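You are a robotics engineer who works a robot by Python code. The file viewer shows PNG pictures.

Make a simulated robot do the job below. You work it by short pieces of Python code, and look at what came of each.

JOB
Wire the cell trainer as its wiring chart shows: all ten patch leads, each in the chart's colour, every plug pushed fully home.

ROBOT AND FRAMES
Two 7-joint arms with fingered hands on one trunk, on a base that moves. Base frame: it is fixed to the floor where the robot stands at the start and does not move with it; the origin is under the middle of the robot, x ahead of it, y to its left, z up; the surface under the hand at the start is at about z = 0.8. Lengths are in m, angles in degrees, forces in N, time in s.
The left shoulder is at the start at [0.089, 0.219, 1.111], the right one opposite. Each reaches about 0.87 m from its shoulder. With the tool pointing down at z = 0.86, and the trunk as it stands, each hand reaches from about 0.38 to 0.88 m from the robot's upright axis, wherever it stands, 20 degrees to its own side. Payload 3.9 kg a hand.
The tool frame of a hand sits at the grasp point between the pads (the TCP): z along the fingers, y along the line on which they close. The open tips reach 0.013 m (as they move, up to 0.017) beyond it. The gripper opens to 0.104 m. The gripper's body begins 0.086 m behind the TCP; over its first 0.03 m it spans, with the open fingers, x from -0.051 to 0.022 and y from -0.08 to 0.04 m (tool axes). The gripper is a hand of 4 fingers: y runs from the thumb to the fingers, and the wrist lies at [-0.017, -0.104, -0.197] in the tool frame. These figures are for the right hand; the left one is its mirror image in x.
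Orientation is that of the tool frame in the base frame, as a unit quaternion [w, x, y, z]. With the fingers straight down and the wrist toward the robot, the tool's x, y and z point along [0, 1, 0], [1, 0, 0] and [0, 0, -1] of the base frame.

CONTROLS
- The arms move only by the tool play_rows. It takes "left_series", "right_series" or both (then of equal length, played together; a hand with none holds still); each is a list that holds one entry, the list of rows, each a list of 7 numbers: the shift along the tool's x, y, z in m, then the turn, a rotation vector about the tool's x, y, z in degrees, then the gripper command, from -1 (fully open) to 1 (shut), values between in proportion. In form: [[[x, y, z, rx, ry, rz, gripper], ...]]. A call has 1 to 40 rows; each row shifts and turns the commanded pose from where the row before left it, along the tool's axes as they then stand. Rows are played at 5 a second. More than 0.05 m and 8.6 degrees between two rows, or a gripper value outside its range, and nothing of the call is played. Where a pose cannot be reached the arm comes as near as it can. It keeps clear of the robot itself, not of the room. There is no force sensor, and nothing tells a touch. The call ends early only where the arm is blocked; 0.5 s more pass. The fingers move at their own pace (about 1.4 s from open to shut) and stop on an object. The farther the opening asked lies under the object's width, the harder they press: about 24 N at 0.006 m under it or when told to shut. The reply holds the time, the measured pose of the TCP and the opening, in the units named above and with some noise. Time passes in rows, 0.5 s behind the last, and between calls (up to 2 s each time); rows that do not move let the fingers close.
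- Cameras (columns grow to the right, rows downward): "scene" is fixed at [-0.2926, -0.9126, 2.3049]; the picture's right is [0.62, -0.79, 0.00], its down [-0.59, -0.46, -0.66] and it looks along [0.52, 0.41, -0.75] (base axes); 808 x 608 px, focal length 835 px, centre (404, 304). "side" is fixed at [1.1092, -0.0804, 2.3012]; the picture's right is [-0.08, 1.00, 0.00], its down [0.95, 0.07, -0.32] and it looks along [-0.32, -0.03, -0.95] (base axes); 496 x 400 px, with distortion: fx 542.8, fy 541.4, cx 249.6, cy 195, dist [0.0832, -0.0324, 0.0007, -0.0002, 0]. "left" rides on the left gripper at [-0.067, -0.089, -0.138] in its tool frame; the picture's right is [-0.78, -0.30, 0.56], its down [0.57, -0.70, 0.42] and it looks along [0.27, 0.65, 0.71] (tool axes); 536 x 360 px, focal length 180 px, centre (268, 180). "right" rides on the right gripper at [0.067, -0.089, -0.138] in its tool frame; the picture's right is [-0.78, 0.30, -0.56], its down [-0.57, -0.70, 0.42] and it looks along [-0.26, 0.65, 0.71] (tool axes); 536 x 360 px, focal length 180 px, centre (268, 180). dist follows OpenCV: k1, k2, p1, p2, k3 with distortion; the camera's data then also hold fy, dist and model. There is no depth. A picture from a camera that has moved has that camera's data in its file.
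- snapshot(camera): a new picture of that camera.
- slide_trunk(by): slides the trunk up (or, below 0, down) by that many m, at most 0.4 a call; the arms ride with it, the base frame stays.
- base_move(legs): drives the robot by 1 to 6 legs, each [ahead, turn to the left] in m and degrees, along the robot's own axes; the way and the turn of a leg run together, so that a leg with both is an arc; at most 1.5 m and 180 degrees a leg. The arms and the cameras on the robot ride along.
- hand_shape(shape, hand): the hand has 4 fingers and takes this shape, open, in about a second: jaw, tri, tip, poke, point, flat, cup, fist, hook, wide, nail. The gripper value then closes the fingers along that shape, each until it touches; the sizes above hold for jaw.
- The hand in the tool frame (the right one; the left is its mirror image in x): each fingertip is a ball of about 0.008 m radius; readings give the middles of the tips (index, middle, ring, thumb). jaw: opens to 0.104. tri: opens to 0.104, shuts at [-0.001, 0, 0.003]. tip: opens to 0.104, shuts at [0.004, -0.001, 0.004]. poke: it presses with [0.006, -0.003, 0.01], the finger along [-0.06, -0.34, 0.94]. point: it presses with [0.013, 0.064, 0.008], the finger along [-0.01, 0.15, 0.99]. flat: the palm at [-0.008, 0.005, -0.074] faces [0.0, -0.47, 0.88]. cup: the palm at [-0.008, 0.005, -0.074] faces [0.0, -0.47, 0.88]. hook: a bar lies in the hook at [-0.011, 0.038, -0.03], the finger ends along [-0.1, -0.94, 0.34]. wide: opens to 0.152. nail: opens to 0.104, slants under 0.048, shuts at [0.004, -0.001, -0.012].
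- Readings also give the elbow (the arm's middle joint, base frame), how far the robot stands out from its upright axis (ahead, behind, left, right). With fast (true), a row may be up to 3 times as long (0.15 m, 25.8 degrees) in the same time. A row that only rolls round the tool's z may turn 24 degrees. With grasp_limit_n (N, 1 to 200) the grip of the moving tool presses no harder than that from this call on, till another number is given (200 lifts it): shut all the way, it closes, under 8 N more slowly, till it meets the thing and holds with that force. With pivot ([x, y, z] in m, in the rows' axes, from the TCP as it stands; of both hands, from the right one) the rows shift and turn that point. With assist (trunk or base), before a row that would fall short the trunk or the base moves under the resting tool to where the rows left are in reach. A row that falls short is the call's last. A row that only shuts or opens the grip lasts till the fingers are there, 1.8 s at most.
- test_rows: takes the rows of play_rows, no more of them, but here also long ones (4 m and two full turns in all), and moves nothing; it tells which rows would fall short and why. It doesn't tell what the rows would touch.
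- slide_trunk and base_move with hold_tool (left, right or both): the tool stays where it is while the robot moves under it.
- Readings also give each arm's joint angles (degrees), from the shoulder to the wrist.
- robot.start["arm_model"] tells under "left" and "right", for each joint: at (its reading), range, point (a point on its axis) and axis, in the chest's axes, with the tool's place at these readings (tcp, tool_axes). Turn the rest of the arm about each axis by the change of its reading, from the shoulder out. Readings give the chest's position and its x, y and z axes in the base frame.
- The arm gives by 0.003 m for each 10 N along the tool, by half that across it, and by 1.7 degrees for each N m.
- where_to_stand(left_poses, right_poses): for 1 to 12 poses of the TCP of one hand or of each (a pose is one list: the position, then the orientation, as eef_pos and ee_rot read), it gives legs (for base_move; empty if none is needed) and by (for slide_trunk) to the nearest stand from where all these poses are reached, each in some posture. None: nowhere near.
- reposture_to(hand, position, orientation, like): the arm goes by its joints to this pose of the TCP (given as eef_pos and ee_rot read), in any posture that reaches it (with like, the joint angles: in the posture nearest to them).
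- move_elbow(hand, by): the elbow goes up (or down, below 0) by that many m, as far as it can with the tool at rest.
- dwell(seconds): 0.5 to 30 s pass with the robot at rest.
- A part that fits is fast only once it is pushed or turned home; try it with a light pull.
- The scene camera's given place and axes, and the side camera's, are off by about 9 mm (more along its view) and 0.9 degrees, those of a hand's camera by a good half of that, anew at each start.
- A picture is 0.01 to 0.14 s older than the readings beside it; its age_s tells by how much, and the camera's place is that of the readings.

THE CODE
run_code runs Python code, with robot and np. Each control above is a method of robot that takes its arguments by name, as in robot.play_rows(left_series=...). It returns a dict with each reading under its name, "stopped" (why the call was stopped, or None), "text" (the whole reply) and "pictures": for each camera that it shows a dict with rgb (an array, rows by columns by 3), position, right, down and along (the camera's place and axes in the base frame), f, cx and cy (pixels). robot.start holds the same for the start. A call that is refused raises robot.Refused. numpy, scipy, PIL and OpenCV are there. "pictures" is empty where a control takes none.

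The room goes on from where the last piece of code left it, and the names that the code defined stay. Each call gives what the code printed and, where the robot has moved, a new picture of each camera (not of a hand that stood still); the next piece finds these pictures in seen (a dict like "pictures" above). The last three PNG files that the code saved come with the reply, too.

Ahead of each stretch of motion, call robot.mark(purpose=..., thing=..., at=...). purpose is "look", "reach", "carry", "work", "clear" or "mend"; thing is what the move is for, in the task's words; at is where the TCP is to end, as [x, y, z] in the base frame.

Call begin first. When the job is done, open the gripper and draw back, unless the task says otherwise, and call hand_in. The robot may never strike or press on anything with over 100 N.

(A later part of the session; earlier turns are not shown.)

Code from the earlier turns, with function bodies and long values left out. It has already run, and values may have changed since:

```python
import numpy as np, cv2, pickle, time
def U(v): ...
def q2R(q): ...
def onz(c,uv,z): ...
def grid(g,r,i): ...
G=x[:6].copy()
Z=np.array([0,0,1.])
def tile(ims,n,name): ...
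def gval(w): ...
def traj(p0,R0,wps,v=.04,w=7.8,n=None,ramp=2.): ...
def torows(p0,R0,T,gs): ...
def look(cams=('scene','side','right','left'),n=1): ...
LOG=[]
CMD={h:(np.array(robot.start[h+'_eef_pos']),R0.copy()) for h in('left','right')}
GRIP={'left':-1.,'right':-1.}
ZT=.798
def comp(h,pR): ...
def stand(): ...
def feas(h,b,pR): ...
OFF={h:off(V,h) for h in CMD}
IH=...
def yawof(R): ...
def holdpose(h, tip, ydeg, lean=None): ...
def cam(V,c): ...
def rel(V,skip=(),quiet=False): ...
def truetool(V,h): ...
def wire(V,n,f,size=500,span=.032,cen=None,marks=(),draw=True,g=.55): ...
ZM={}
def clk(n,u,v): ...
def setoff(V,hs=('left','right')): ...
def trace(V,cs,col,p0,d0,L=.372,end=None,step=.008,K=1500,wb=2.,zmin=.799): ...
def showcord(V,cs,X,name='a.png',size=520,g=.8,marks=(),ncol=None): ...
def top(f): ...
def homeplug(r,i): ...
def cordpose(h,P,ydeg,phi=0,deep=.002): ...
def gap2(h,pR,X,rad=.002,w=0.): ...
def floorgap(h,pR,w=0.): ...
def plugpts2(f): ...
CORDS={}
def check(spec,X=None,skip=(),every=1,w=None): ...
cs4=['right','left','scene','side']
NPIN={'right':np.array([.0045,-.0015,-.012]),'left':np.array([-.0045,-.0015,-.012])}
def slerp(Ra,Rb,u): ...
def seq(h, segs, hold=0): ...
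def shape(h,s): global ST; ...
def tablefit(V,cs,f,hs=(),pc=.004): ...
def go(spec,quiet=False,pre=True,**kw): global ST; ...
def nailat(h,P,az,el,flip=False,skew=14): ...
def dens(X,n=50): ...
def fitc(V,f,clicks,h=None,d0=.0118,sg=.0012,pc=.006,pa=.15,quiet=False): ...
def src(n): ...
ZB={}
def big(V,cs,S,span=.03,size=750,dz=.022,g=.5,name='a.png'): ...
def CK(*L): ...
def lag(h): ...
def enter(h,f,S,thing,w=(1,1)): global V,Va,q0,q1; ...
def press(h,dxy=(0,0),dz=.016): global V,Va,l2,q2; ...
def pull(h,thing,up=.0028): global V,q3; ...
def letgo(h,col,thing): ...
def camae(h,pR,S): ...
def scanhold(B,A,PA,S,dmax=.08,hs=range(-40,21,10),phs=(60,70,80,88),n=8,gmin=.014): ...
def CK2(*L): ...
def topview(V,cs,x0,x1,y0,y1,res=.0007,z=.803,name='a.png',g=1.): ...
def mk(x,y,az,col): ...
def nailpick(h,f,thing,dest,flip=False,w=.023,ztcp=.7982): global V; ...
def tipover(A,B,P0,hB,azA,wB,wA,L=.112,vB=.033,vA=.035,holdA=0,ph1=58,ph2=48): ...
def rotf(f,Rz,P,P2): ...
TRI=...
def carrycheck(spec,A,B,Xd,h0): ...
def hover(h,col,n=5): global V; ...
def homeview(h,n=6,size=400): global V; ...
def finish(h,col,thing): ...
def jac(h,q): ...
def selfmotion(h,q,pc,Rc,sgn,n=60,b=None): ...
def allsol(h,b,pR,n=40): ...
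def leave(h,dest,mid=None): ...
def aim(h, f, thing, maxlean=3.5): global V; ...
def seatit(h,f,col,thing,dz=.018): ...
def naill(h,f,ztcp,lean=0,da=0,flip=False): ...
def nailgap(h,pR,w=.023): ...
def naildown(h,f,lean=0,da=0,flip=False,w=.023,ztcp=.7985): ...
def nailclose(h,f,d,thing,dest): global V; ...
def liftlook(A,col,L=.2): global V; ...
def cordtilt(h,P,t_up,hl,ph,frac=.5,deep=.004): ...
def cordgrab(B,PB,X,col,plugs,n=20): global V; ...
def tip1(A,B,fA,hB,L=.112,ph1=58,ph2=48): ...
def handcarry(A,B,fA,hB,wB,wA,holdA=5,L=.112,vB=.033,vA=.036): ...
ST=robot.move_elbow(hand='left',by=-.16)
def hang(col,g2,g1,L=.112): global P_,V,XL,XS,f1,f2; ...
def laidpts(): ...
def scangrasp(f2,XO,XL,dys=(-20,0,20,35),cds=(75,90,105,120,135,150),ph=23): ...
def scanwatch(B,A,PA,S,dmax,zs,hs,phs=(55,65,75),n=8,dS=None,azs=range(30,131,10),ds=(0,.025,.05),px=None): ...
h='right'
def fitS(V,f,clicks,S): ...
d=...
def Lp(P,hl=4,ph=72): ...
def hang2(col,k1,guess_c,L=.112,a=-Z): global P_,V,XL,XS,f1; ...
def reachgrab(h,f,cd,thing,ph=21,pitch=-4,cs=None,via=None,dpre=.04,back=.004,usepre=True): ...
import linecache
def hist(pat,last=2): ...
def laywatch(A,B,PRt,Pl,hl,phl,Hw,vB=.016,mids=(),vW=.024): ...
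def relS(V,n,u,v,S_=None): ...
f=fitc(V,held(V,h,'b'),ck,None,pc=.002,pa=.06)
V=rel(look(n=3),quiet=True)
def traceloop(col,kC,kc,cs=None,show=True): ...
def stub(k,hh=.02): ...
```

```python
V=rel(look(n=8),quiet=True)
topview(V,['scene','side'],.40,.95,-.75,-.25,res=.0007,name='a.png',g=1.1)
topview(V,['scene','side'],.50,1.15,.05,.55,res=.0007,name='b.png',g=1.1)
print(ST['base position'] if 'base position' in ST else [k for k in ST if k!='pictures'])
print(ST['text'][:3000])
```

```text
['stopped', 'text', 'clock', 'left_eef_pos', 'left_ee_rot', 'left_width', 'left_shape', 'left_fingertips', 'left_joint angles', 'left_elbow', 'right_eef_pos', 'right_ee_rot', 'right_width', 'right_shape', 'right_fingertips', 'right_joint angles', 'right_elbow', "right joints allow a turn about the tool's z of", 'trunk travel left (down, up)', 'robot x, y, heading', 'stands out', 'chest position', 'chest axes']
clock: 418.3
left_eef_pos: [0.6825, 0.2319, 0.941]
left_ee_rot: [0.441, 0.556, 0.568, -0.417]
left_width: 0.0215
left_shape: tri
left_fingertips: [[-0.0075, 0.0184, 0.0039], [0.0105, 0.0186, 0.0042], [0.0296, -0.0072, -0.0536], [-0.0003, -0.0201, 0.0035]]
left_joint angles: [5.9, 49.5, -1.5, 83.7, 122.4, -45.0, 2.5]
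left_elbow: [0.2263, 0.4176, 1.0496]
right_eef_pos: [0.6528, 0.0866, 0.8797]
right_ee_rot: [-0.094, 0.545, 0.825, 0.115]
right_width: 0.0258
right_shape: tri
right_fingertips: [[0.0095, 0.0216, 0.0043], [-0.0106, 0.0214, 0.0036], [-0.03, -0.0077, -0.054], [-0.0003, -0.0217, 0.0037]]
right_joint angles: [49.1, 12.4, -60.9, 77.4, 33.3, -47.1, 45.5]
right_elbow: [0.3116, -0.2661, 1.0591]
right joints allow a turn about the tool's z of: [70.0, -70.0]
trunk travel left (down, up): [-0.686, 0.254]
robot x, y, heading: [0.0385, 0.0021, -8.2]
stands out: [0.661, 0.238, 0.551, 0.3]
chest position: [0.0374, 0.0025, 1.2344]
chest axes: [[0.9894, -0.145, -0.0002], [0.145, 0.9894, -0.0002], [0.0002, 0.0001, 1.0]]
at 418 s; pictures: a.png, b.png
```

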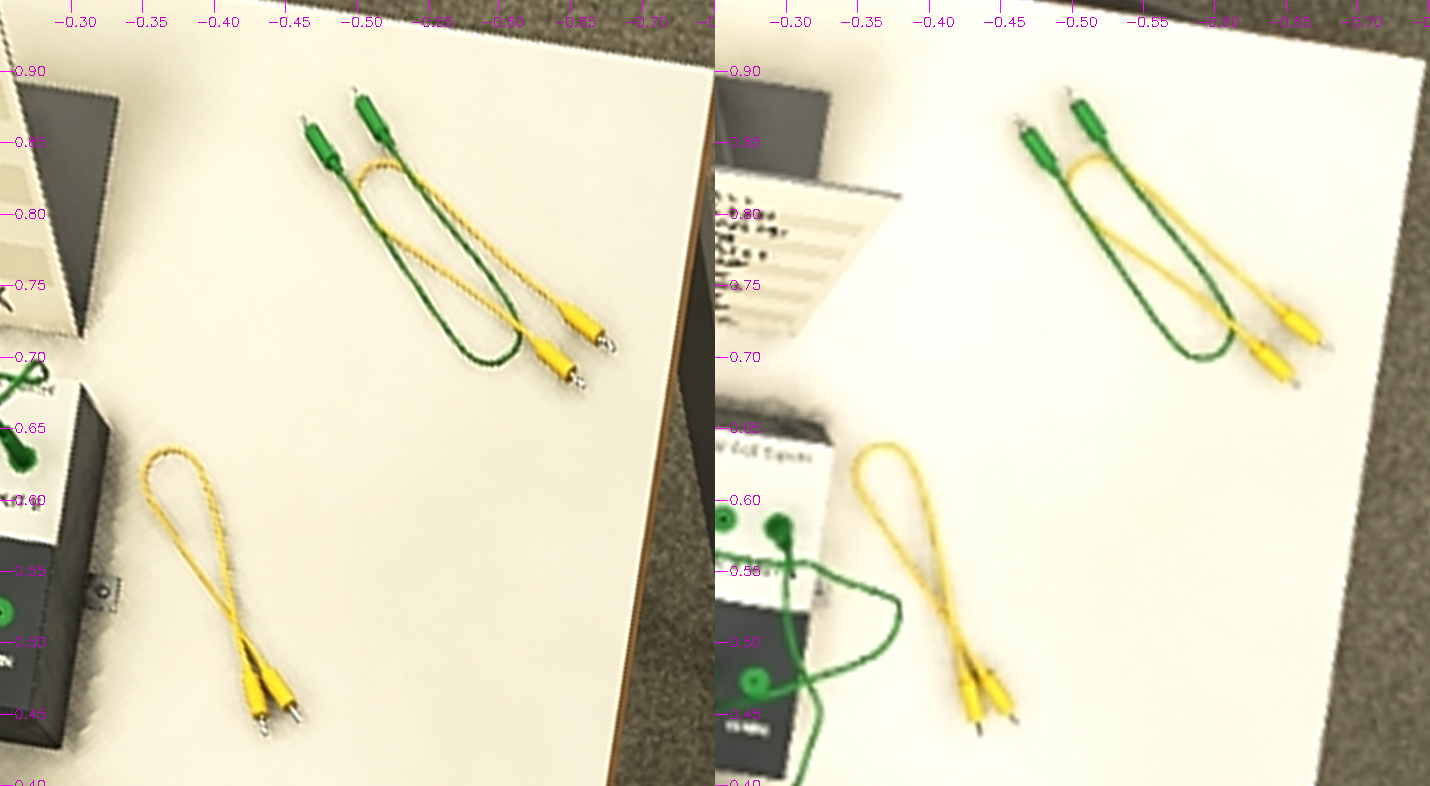

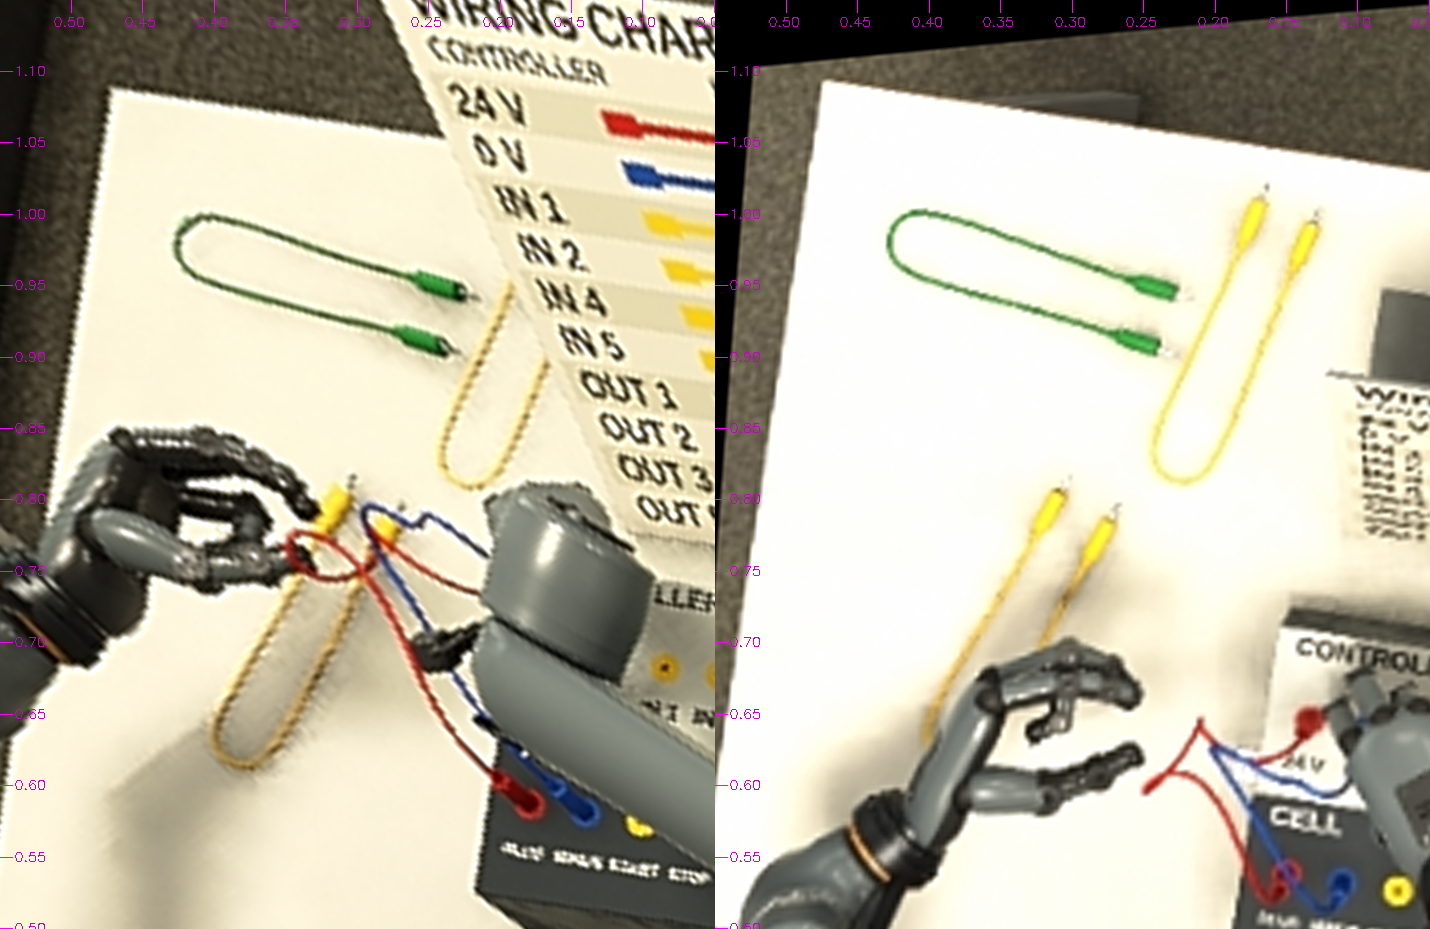

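```python
fa=tablefit(V,['scene','side'],mk(.466,-.428,-170,'y')); fb=tablefit(V,['scene','side'],mk(.467,-.447,-145,'y'))
for q in(fa,fb): print(q['c'],q['az'])
tile([wire(V,n,q,400,.05,cen=np.array([.475,-.435,.804]),g=1.4) for q in(fa,fb) for n in('scene','side')],4,'a.png')
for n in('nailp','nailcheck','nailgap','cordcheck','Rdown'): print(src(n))
print(NPIN)
for L in LOG[-30:]:
    if L.get('right_shape')=='nail': print(L['clock'],L['right_eef_pos'],L['right_width'],np.round(np.array(L['right_fingertips'])[[0,1,3]]*1e3,1).tolist())
hist('naildown(',2)
```

```text
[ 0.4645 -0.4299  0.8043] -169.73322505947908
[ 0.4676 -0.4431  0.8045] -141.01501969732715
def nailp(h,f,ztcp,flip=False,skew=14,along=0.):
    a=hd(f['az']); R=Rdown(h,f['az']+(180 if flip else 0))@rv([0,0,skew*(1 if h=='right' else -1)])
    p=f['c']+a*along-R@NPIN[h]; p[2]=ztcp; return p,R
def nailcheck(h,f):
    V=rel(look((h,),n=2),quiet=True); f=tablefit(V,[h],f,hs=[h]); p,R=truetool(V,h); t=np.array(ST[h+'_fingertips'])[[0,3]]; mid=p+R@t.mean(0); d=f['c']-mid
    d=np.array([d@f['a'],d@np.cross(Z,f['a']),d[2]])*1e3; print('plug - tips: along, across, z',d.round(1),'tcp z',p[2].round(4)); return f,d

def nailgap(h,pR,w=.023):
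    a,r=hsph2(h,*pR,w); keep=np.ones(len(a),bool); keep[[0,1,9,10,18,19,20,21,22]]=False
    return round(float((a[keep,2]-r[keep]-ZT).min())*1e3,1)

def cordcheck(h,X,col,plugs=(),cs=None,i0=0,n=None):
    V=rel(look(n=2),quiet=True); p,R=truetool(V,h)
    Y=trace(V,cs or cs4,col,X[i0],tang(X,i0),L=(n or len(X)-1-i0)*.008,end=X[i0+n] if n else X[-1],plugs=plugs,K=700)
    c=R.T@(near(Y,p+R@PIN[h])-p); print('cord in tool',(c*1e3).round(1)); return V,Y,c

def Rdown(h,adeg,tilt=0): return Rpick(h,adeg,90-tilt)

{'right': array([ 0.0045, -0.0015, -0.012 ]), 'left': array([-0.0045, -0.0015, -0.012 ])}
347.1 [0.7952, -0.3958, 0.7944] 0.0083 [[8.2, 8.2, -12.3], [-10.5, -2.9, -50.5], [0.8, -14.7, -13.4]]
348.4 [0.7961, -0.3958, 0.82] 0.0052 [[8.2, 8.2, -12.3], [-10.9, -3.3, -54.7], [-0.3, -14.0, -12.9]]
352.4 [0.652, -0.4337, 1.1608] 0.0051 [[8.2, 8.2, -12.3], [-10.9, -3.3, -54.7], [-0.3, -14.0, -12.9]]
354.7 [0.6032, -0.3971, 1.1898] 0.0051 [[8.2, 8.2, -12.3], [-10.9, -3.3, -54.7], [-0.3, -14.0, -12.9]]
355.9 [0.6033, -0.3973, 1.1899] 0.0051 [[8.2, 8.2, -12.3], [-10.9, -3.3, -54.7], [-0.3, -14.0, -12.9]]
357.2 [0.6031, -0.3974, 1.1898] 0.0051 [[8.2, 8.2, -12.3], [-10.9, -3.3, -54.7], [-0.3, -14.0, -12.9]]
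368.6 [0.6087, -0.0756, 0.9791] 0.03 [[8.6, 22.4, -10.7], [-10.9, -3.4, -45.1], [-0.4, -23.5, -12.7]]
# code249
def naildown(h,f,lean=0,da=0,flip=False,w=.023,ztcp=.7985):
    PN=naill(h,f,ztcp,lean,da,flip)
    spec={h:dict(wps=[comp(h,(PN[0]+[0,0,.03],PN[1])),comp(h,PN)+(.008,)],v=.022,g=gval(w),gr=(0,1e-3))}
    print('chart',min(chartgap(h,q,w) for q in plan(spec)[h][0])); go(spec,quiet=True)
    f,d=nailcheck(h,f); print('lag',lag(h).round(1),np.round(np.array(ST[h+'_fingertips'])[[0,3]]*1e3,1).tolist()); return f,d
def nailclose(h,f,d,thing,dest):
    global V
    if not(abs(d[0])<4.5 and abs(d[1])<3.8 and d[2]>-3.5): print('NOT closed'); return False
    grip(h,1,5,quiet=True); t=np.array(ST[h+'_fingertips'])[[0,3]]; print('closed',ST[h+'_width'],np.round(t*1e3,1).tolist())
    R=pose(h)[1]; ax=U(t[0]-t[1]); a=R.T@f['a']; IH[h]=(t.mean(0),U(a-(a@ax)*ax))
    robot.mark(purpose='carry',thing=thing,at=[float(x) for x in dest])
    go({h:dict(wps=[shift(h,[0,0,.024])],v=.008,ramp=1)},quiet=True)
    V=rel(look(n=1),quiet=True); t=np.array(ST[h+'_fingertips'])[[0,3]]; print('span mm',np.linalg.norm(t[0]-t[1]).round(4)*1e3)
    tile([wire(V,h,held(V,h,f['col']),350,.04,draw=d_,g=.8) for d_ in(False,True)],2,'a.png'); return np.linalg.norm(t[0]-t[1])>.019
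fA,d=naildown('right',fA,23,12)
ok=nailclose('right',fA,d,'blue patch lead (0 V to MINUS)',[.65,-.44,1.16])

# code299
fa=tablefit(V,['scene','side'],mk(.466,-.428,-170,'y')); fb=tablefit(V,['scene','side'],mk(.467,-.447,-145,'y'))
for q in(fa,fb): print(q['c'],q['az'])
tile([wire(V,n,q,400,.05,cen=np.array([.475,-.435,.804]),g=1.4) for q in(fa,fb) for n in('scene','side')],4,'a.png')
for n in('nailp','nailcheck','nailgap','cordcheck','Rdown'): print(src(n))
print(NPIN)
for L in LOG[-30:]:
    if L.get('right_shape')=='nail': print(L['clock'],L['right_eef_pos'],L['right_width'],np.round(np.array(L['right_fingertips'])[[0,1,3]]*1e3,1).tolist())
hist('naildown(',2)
at 418 s; pictures: a.png
```

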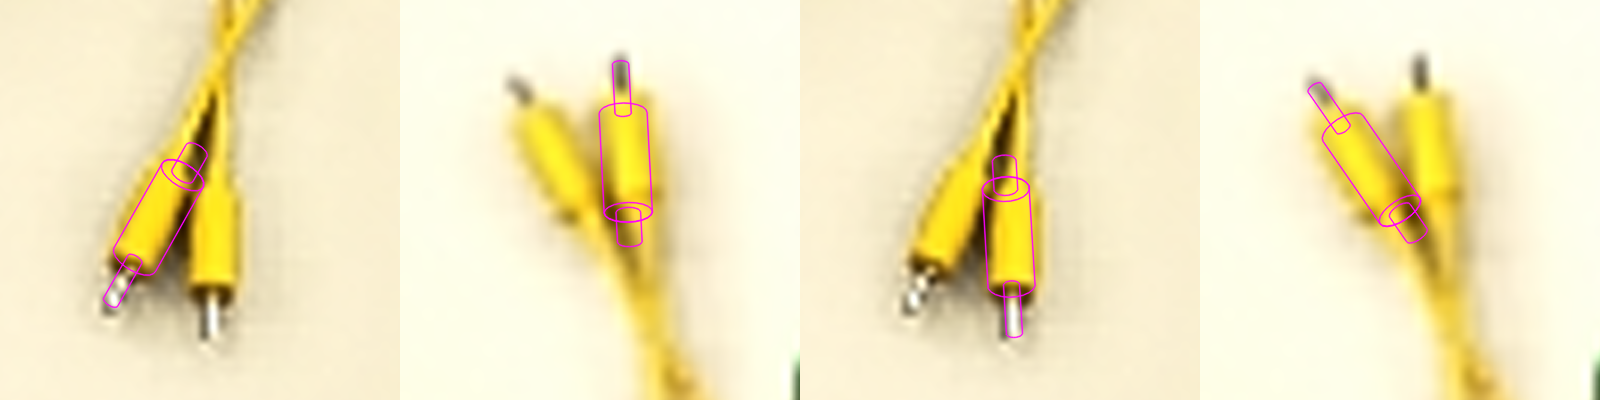

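```python
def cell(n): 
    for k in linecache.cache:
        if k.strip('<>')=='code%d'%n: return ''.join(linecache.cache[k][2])
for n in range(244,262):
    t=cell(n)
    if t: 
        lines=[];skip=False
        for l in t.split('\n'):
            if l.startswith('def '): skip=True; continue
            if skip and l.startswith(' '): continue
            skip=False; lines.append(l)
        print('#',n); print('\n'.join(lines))
```

```text
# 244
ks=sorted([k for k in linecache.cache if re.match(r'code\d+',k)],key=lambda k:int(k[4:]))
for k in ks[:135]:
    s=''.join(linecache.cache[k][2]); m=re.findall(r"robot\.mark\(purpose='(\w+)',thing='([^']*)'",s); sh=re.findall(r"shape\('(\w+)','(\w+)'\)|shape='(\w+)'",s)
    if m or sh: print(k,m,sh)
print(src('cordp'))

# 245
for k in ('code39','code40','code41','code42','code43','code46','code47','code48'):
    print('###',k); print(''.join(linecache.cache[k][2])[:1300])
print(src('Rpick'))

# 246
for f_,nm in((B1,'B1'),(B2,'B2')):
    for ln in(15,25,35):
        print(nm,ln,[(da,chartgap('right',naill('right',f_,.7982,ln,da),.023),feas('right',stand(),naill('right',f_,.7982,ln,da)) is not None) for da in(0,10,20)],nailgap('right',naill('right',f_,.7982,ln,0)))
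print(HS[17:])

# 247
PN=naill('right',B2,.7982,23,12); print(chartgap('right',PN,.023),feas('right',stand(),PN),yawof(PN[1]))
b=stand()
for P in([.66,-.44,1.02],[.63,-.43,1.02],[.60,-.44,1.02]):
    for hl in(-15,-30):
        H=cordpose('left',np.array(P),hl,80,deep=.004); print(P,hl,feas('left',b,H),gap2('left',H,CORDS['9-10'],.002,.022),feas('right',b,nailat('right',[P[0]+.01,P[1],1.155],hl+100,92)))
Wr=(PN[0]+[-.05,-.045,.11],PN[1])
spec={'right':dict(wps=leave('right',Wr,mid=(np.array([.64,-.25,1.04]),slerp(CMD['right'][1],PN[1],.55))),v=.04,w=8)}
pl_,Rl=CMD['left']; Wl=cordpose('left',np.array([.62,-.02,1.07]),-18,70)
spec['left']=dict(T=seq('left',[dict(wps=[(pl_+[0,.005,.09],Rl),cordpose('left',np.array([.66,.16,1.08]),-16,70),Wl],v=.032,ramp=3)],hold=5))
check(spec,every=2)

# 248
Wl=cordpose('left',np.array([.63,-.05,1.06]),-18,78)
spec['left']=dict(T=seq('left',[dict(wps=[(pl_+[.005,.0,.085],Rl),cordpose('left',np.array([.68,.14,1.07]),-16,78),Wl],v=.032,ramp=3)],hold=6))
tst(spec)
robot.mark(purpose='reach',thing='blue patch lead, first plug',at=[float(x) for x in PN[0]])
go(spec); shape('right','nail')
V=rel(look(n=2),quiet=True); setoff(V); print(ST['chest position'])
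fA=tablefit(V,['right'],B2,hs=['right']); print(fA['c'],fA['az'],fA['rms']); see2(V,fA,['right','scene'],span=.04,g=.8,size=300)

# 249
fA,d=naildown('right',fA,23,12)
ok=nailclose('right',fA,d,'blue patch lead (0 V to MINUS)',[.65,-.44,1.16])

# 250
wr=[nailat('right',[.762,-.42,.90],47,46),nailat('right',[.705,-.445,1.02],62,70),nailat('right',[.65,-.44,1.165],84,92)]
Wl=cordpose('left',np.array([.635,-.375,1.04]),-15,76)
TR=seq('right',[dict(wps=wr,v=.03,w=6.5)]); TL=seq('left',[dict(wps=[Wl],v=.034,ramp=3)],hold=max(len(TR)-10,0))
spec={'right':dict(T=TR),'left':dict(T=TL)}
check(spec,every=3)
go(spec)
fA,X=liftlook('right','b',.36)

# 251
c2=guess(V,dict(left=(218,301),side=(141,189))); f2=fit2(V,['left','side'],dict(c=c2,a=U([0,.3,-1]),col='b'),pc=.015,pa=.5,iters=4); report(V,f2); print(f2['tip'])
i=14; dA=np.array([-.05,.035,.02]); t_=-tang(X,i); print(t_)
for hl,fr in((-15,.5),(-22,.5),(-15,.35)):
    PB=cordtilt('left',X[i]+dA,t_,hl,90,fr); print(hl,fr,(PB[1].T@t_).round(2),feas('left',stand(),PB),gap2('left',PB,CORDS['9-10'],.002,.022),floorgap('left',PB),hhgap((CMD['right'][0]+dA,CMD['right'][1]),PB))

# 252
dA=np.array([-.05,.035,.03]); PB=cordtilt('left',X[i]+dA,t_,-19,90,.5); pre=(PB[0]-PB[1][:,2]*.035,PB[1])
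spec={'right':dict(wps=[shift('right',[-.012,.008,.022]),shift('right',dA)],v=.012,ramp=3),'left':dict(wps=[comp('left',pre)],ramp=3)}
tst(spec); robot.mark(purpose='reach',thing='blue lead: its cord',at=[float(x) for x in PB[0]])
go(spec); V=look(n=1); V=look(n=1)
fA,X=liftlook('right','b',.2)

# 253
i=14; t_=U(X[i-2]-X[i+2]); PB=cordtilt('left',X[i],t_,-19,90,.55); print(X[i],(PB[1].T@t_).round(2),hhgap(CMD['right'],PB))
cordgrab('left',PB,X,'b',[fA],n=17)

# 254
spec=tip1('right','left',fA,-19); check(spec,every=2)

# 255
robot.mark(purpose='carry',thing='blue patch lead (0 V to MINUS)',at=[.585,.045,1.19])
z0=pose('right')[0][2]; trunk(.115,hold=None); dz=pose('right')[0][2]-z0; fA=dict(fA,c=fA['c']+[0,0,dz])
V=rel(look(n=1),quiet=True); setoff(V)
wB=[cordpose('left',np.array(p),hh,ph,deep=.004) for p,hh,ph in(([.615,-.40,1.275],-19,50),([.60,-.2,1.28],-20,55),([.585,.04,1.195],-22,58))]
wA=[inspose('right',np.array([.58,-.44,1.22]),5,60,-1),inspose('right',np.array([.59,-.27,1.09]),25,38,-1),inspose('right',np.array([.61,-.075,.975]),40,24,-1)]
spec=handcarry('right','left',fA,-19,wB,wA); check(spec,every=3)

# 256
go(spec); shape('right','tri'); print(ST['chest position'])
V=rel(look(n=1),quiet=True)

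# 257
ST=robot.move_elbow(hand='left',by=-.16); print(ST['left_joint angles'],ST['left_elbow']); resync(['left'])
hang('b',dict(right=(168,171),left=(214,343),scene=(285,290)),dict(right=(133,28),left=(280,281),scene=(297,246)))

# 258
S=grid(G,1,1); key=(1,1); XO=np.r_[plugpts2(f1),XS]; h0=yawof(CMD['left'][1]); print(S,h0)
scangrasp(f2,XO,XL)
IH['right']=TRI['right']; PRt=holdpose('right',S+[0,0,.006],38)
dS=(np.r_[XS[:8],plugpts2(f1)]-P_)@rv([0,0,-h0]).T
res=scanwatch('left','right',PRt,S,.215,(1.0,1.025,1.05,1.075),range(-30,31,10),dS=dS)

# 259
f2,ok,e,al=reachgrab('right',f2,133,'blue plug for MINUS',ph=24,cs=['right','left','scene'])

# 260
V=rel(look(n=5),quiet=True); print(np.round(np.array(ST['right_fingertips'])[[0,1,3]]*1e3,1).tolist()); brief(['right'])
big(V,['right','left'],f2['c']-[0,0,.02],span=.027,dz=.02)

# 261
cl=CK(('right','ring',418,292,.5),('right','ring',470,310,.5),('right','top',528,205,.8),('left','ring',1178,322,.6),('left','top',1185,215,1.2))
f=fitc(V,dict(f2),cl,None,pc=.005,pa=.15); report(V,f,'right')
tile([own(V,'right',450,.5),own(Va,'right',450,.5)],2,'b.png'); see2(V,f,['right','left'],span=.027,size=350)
at 418 s; pictures: none, as the robot has not moved
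```

```python
Y1a=mk(.4645,-.428,-172,'y'); Y1b=mk(.4665,-.446,-143,'y'); b=stand(); Cc=laidpts()
print('11-8',CORDS['11-8'][::4].round(3).tolist()); print('9-10',CORDS['9-10'][::4].round(3).tolist())
for ln,da in((0,0),(0,-12),(10,-12),(-10,-12)):
    PN=naill('right',Y1a,.7985,ln,da); print(ln,da,'yaw',round(yawof(PN[1])),feas('right',b,PN),gap2('right',PN,Cc,.002,.04),floorgap('right',PN,.04),nailgap('right',PN))
for P,az,el in(([.48,-.435,.90],160,24),([.52,-.44,1.02],122,55),([.57,-.44,1.165],86,90)):
    q=nailat('right',P,az,el); print(P,feas('right',b,q),gap2('right',q,Cc,.002,.01))
for P in([.57,-.42,1.05],[.57,-.39,1.07]):
    H=cordpose('left',np.array(P),-19,88,deep=.004); print(P,feas('left',b,H),gap2('left',H,Cc,.002,.022))
```

```text
11-8 [[0.598, -0.287, 0.89], [0.583, -0.287, 0.914], [0.554, -0.289, 0.917], [0.525, -0.297, 0.911], [0.497, -0.302, 0.904], [0.471, -0.289, 0.899], [0.449, -0.27, 0.895], [0.429, -0.249, 0.893], [0.428, -0.221, 0.895], [0.446, -0.198, 0.904], [0.466, -0.18, 0.915], [0.491, -0.165, 0.92], [0.512, -0.158, 0.904]]
9-10 [[0.5, -0.233, 0.888], [0.505, -0.241, 0.919], [0.518, -0.256, 0.943], [0.534, -0.278, 0.959], [0.549, -0.304, 0.97], [0.565, -0.331, 0.977], [0.588, -0.346, 0.968], [0.591, -0.33, 0.944], [0.601, -0.301, 0.937], [0.599, -0.273, 0.922], [0.601, -0.241, 0.916], [0.608, -0.216, 0.9]]
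0 0 yaw 84 [ 29.7526  69.5775 -47.1733  82.4254 115.3606 -67.0233 -91.3747] (90.1, (26, 16)) -11.0 2.5
0 -12 yaw 72 [ 26.4278  73.2617 -46.6903  87.3719 116.1949 -57.5223 -81.6376] (90.5, (17, 17)) -11.0 2.5
10 -12 yaw 72 [ 30.7401  67.1474 -46.6155  79.3409 112.6993 -69.2768 -75.7066] (89.9, (17, 16)) -14.6 2.9
-10 -12 yaw 72 [ 23.3006  78.7172 -48.1023  93.3031 122.0967 -45.6472 -90.6244] (92.6, (17, 17)) -10.7 1.4
[0.48, -0.435, 0.9] [ 34.3113  68.7969 -38.1117  77.8603 114.4112 -81.9291 -51.293 ] (83.5, (17, 72))
[0.52, -0.44, 1.02] [ 34.5026  64.507  -18.4674  65.9459 121.2357 -92.8878  -7.2228] (91.7, (11, 72))
[0.57, -0.44, 1.165] [ 17.0787  58.0386  12.6394  83.4591 125.7398 -71.9462  39.0947] (175.6, (31, 73))
[0.57, -0.42, 1.05] [ 72.9694   6.8716 -76.4621  66.0386 131.0711  13.4356  31.5202] (28.3, (35, 72))
[0.57, -0.39, 1.07] [ 77.0919  15.2949 -80.8207  76.1295 137.9577  17.1904  31.56  ] (51.8, (29, 72))
at 418 s; pictures: none, as the robot has not moved
```

```python
PN=naill('right',Y1a,.7985,0,-6); Wr=(PN[0]+[0,0,.075],PN[1])
wA=leave('right',Wr,mid=(np.array([.60,-.16,1.03]),slerp(CMD['right'][1],PN[1],.5))); wA.insert(-1,(np.array([.50,-.39,1.01]),slerp(CMD['right'][1],PN[1],.9)))
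spec={'right':dict(wps=wA,v=.04,w=8)}
pl_,Rl=CMD['left']; Wl=cordpose('left',np.array([.60,-.03,1.08]),-18,78)
spec['left']=dict(T=seq('left',[dict(wps=[(pl_+[.0,.012,.09],Rl),cordpose('left',np.array([.66,.16,1.085]),-12,78),Wl],v=.032,ramp=3)],hold=6))
check(spec,every=2)
wr=[nailat('right',[.48,-.435,.90],160,24),nailat('right',[.52,-.44,1.02],122,55),nailat('right',[.57,-.44,1.165],86,90)]
def longtest(h,poses):
    T=[];p=CMD[h]
    for q in poses: T.append(q)
    rows=torows(*CMD[h],[(q[0],q[1]) for q in T],[GRIP[h]]*len(T)); r=robot.test_rows(**{h+'_series':[rows]}); print(r['text'])
longtest('right',wA+[PN]+wr)
```

```text
0 hh  117 | r [0.653 0.083 0.88 ] floor 14.0 chart 109 plugs 3.2 laid (5.4, (9, 187)) | l [0.682 0.232 0.941] floor 104.4 chart 175 plugs 101.6 laid (12.1, (1, 120))
 2 hh  128 | r [0.659 0.067 0.899] floor 32.9 chart 111 plugs 11.3 laid (9.2, (9, 186)) | l [0.682 0.232 0.941] floor 104.4 chart 175 plugs 101.6 laid (12.1, (1, 120))
 4 hh  137 | r [0.667 0.051 0.939] floor 73.1 chart 121 plugs 48.0 laid (24.0, (9, 181)) | l [0.682 0.232 0.941] floor 104.4 chart 175 plugs 101.6 laid (12.1, (1, 120))
 6 hh  188 | r [0.658 0.006 0.977] floor 111.4 chart 142 plugs 98.2 laid (59.6, (11, 176)) | l [0.682 0.234 0.947] floor 110.4 chart 178 plugs 106.6 laid (12.8, (1, 119))
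 8 hh  270 | r [ 0.631 -0.073  1.013] floor 147.0 chart 173 plugs 159.3 laid (140.7, (11, 176)) | l [0.682 0.243 0.995] floor 152.5 chart 204 plugs 142.8 laid (30.2, (0, 118))
10 hh  344 | r [ 0.602 -0.156  1.03 ] floor 164.1 chart 197 plugs 133.7 laid (117.0, (0, 92)) | l [0.68  0.236 1.048] floor 194.9 chart 223 plugs 177.0 laid (73.5, (0, 117))
12 hh  365 | r [ 0.57  -0.237  1.028] floor 162.6 chart 214 plugs 128.2 laid (61.5, (0, 64)) | l [0.664 0.174 1.085] floor 202.2 chart 215 plugs 177.5 laid (83.8, (30, 117))
14 hh  394 | r [ 0.535 -0.322  1.022] floor 158.1 chart 235 plugs 129.1 laid (36.2, (18, 68)) | l [0.647 0.115 1.086] floor 195.6 chart 208 plugs 160.0 laid (74.7, (31, 173))
16 hh  398 | r [ 0.505 -0.383  1.012] floor 159.4 chart 264 plugs 152.6 laid (54.6, (18, 70)) | l [0.628 0.054 1.085] floor 194.6 chart 213 plugs 157.2 laid (66.0, (31, 174))
18 hh  376 | r [ 0.484 -0.413  0.97 ] floor 138.3 chart 270 plugs 153.5 laid (66.7, (22, 70)) | l [ 0.608 -0.006  1.083] floor 192.1 chart 220 plugs 160.4 laid (72.5, (34, 175))
20 hh  387 | r [ 0.471 -0.427  0.886] floor 76.7 chart 250 plugs 136.7 laid (75.4, (13, 17)) | l [ 0.6   -0.028  1.081] floor 190.7 chart 222 plugs 159.0 laid (79.9, (35, 175))
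21 hh  391 | r [ 0.469 -0.427  0.874] floor 64.0 chart 246 plugs 136.1 laid (75.2, (13, 17)) | l [ 0.6   -0.028  1.081] floor 190.7 chart 222 plugs 159.0 laid (79.9, (35, 175))
22 rows: every row is in reach
every row is in reach
right fingertips at the last pose, as now bent (base frame): [[0.593, -0.428, 1.165], [0.589, -0.428, 1.145], [0.553, -0.483, 1.134], [0.55, -0.426, 1.166]]
at 418 s; pictures: scene, side
```

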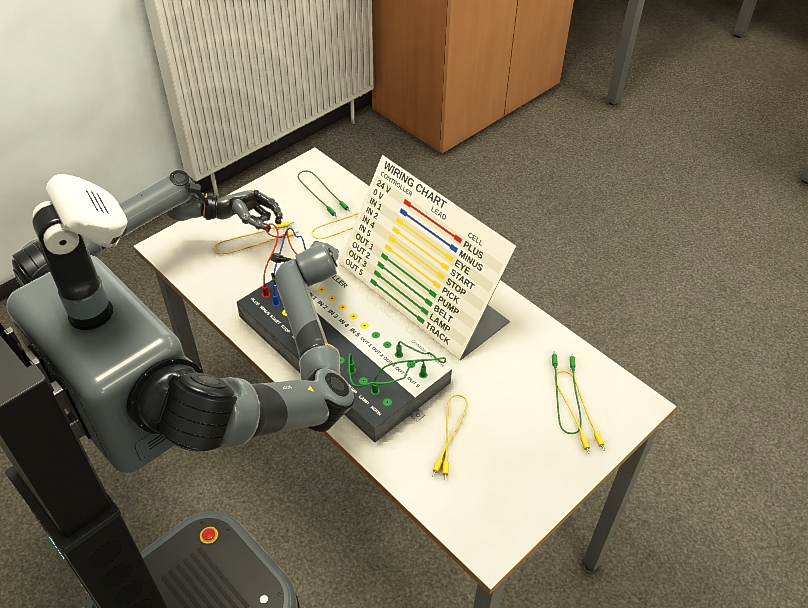

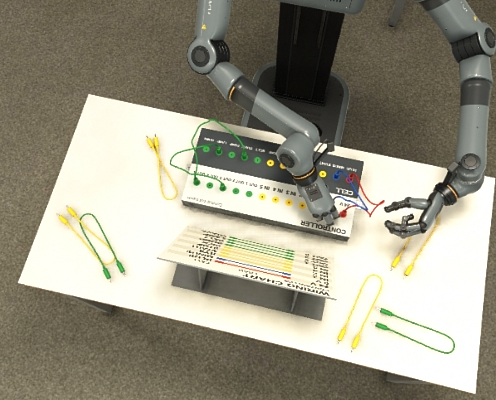

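```python
robot.mark(purpose='reach',thing='yellow patch lead (IN 1 to EYE), first plug',at=[float(x) for x in PN[0]])
go(spec); shape('right','nail')
V=rel(look(n=4),quiet=True); setoff(V); print(ST['chest position'])
big(V,['right','scene'],np.array([.475,-.435,.804]),span=.045,dz=0,g=1.)
```

```text
22 rows, clock 423.3
  right [ 0.4706 -0.4288  0.8761] err [ 1.4 -1.3  2.6] w 0.0258 q [18, 72, -25, 94, 109, -73, -77]
  left [ 0.6012 -0.0286  1.0791] err [ 0.7 -0.3 -2.3] w 0.0215 q [25, 61, -31, 118, 104, -21, 44]
[0.0378, 0.0022, 1.2324]
at 424 s; pictures: scene, right, left, side, a.png
```

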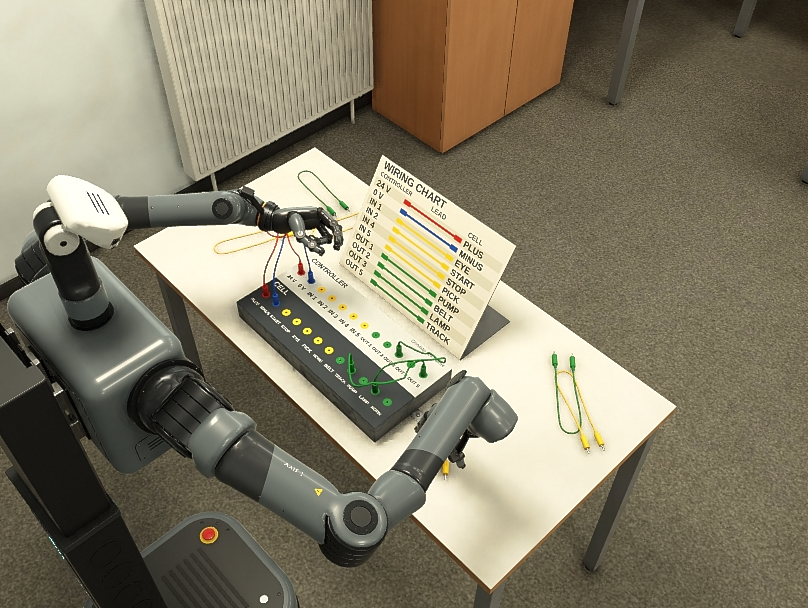

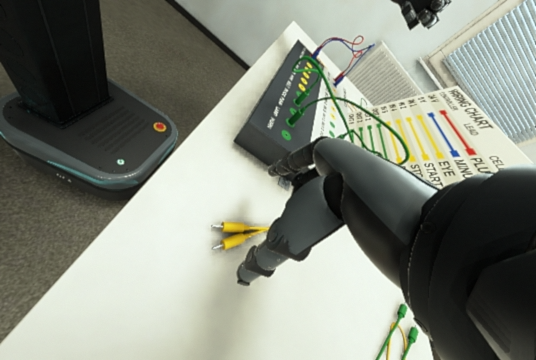

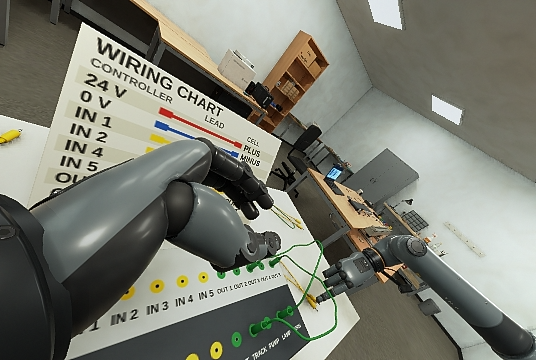

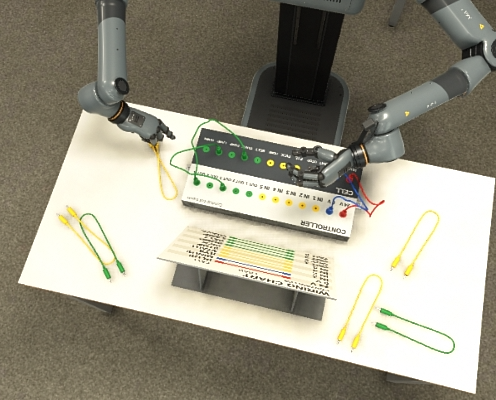

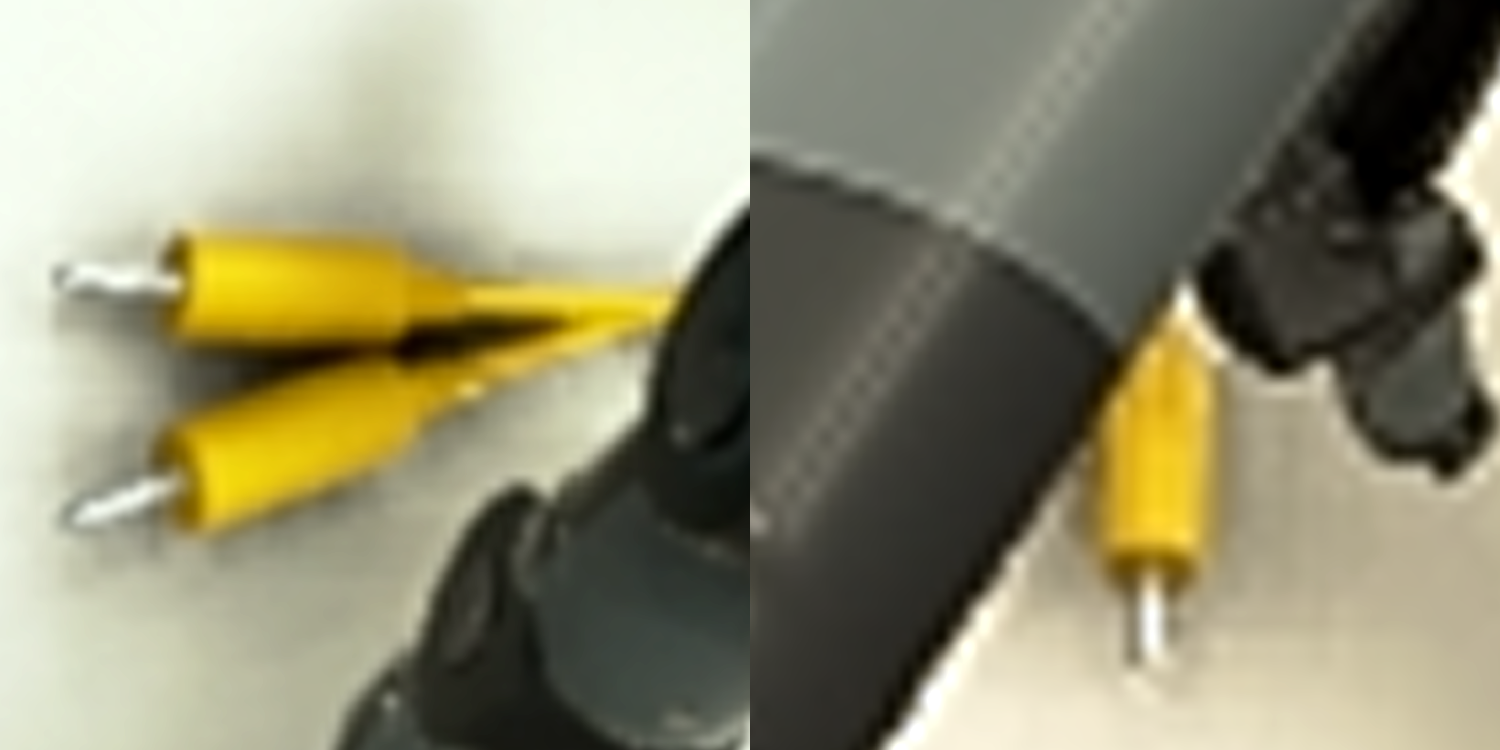

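```python
def tabclick(V,n,front,rear,col,z=None):
    for k in ZB: ZM[k]=ZB[k].copy()
    c=cam(V,n); z=ZT+.006 if z is None else z
    A,B=[onz(c,clk(n,u%750,v),z) for u,v in(front,rear)]; a=U(A-B); print('len',np.linalg.norm(A-B).round(4))
    return dict(c=(A+B)/2,a=a,col=col,az=float(np.degrees(np.arctan2(a[1],a[0]))),el=0.)
Y1a=tabclick(V,'right',(178,285),(402,296),'y'); Y1b=tabclick(V,'right',(182,482),(402,396),'y')
for q in(Y1a,Y1b): print(q['c'],q['az'])
va=np.cross(Z,Y1a['a']); print('v',va,(Y1b['c']-Y1a['c'])@va,(Y1b['c']-Y1a['c'])@Y1a['a'])
PN=naill('right',Y1a,.7985,0,-6); print(PN[0],yawof(PN[1]),OFF['right'][0])
for L in LOG:
    if L.get('right_shape')=='nail' and L['right_width']>.01: print(L['right_width'],np.round(np.array(L['right_fingertips'])[[0,3]]*1e3,1).tolist(),L['right_eef_pos'])
```

```text
len 0.0288
len 0.0291
[ 0.4625 -0.4286  0.804 ] -164.66122645730582
[ 0.4672 -0.4447  0.804 ] -145.23318246553953
v [ 0.2645 -0.9644  0.    ] 0.016797595102800583 -0.0002920692566021881
[ 0.4671 -0.4274  0.7985] 85.3387735426942 [ 0.0003 -0.0007  0.0015]
0.025 [[9.3, 16.7, -11.9], [-0.2, -21.2, -12.0]] [0.6097, -0.4478, 0.9003]
0.023 [[9.3, 17.7, -12.6], [-0.4, -20.1, -13.3]] [0.6079, -0.4491, 0.8037]
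0.0229 [[9.3, 17.7, -12.6], [-0.4, -20.1, -13.3]] [0.6039, -0.4579, 0.8002]
0.0229 [[9.3, 17.7, -12.6], [-0.4, -20.1, -13.3]] [0.6046, -0.4572, 0.7988]
0.0254 [[8.6, 17.5, -12.1], [-0.1, -22.2, -12.7]] [0.52, 0.2812, 0.8119]
0.0231 [[8.6, 17.5, -12.1], [-0.3, -20.4, -12.9]] [0.52, 0.2813, 0.8121]
0.0233 [[9.1, 19.0, -12.1], [-0.5, -20.6, -13.0]] [0.5195, 0.2811, 0.7963]
0.0298 [[8.4, 22.2, -11.1], [-0.2, -24.6, -13.7]] [0.6011, -0.1658, 0.9886]
0.0235 [[9.8, 19.1, -11.8], [0.5, -20.7, -13.0]] [0.5829, -0.5183, 0.7969]
0.0296 [[9.5, 21.6, -12.0], [-0.5, -24.6, -12.9]] [0.55, 0.0188, 0.9799]
0.0228 [[8.9, 16.9, -12.1], [1.1, -20.7, -14.2]] [0.7954, -0.3956, 0.7949]
0.03 [[8.6, 22.4, -10.7], [-0.4, -23.5, -12.7]] [0.6087, -0.0756, 0.9791]
at 424 s; pictures: none, as the robot has not moved
```

```python
print(d)
for i,L in enumerate(LOG):
    for hh in('right','left'):
        if L.get(hh+'_shape')=='nail' and L[hh+'_eef_pos'][2]<.815:
            p=np.array(L[hh+'_eef_pos']); R=q2R(L[hh+'_ee_rot']); t=np.array(L[hh+'_fingertips'])[[0,3]]
            print(i,hh,L['clock'],p,'lean',np.degrees(np.arccos(-R[2,2])).round(),'w',L[hh+'_width'],'ball z',(p+t@R.T)[:,2].round(4))
hist('ztcp',9) if False else None
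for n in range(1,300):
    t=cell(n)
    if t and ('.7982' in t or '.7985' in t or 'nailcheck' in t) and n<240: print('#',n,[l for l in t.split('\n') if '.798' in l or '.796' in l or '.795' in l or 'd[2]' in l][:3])
```

```text
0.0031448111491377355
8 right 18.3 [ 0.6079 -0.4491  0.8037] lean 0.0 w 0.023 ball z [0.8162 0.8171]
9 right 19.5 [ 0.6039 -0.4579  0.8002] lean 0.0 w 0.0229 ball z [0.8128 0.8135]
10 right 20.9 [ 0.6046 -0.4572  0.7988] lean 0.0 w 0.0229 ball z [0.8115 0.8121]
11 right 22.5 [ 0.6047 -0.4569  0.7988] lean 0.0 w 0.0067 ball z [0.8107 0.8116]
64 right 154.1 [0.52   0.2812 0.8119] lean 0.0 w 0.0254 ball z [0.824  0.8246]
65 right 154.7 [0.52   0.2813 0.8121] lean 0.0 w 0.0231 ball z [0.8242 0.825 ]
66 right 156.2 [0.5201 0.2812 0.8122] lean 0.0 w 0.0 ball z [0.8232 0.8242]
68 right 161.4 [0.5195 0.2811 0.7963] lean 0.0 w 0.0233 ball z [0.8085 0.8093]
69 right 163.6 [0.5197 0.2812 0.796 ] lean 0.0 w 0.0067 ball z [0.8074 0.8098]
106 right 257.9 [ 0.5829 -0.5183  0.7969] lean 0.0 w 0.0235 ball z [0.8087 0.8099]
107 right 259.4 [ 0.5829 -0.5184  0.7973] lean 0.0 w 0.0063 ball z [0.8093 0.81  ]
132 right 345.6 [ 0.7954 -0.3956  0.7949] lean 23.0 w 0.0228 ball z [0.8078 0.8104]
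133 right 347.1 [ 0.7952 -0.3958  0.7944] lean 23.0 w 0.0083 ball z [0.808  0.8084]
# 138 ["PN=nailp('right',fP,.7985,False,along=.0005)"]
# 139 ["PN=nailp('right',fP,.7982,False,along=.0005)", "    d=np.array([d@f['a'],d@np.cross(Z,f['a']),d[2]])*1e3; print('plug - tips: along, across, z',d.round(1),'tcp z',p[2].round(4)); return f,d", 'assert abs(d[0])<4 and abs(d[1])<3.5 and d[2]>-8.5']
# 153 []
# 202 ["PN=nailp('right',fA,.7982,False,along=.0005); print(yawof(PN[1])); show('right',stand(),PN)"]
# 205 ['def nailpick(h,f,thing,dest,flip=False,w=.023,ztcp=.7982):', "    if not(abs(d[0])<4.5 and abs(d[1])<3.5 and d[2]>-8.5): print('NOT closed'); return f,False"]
at 424 s; pictures: none, as the robot has not moved
```

```python
h='right'
fP=dict(Y1a,c=Y1a['c']+Y1a['a']*.003); PN=naill(h,fP,.7975,0,-2); Ph=(PN[0]+[0,0,.009],PN[1])
go({h:dict(wps=[comp(h,(PN[0]+[0,0,.03],PN[1])),comp(h,(Ph[0]+[0,0,.006],PN[1]))+(.008,)],v=.016,g=gval(.016),gr=(0,1e-3))},quiet=True)
V=rel(look(n=2),quiet=True); setoff(V); p,R=truetool(V,h); t=p+np.array(ST[h+'_fingertips'])[[0,3]]@R.T
print('tips u,v,z',[(((x-Y1a['c'])@Y1a['a']*1e3).round(1),((x-Y1a['c'])@va*1e3).round(1),x[2].round(4)) for x in t],ST[h+'_width'])
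tile([wire(V,'right',q,500,.04,cen=Y1a['c'],g=.7) for q in(Y1a,Y1b)]+[wire(V,'left',None,500,.05,cen=Y1a['c'],g=.7,draw=False)],3,'a.png')
```

```text
right no sockets
tips u,v,z [(np.float64(1.3), np.float64(-19.5), np.float64(0.8239)), (np.float64(2.2), np.float64(17.3), np.float64(0.8242))] 0.0219
at 426 s; pictures: scene, right, side, a.png
```

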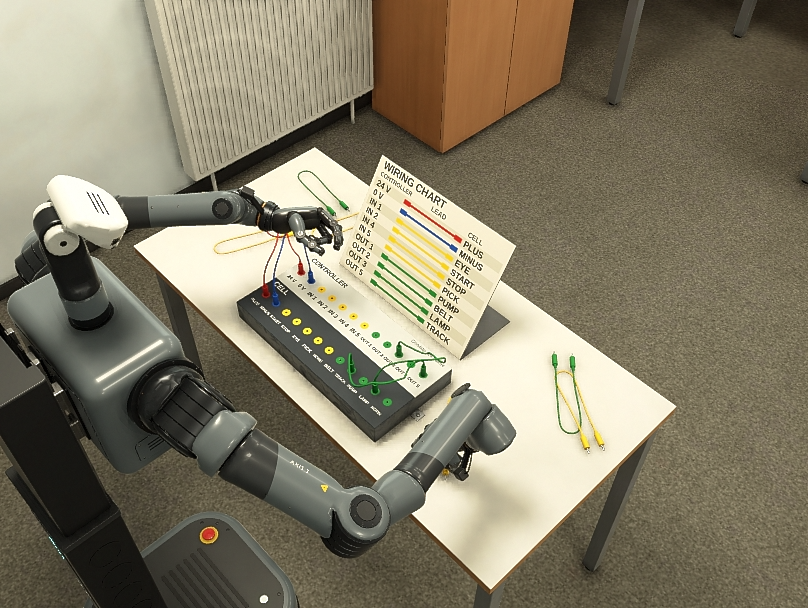

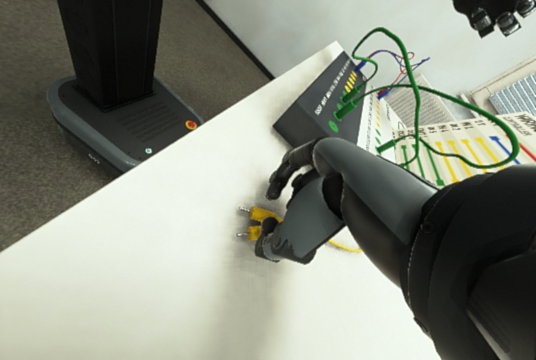

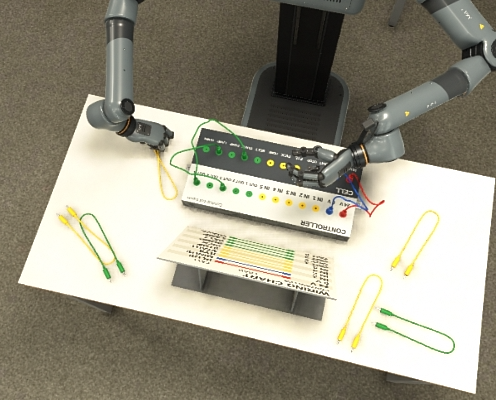

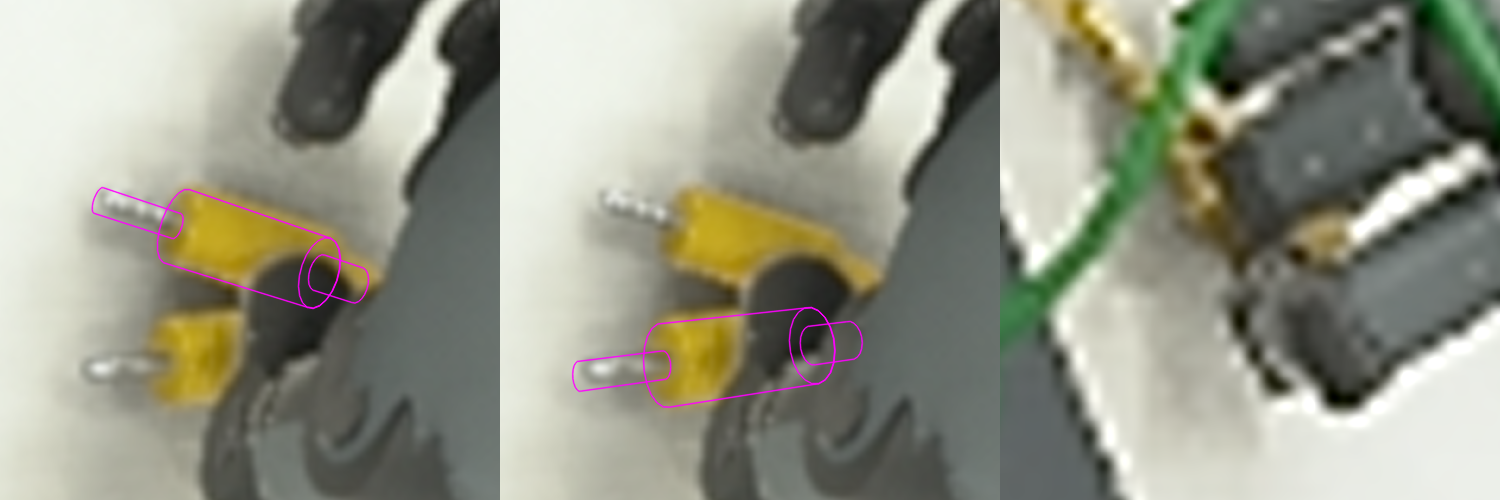

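```python
p,R=CMD[h]; p1=p+[0,0,-.0055]+Y1a['a']*.002
T=traj(p,R,[(p1,R)],n=2,ramp=1); T+=[T[-1]]*1; n=len(T); T+=traj(p1,R,[(p1+va*.006,R)],n=3,ramp=1); T+=[T[-1]]
go({h:dict(T=T,gs=[gval(.016)]*n+[gval(.046)])},quiet=True)
V=rel(look(n=1),quiet=True);V=rel(look(n=2),quiet=True); p,R=truetool(V,h); t=p+np.array(ST[h+'_fingertips'])[[0,3]]@R.T
print('tips u,v,z',[(((x-Y1a['c'])@Y1a['a']*1e3).round(1),((x-Y1a['c'])@va*1e3).round(1),x[2].round(4)) for x in t],ST[h+'_width'])
tile([wire(V,'right',q,600,.05,cen=Y1a['c'],g=.7) for q in(Y1a,Y1b)],2,'a.png')
```

```text
right no sockets
right no sockets
tips u,v,z [(np.float64(2.3), np.float64(-26.9), np.float64(0.8193)), (np.float64(11.2), np.float64(38.4), np.float64(0.8198))] 0.0475
at 428 s; pictures: scene, right, side, a.png
```

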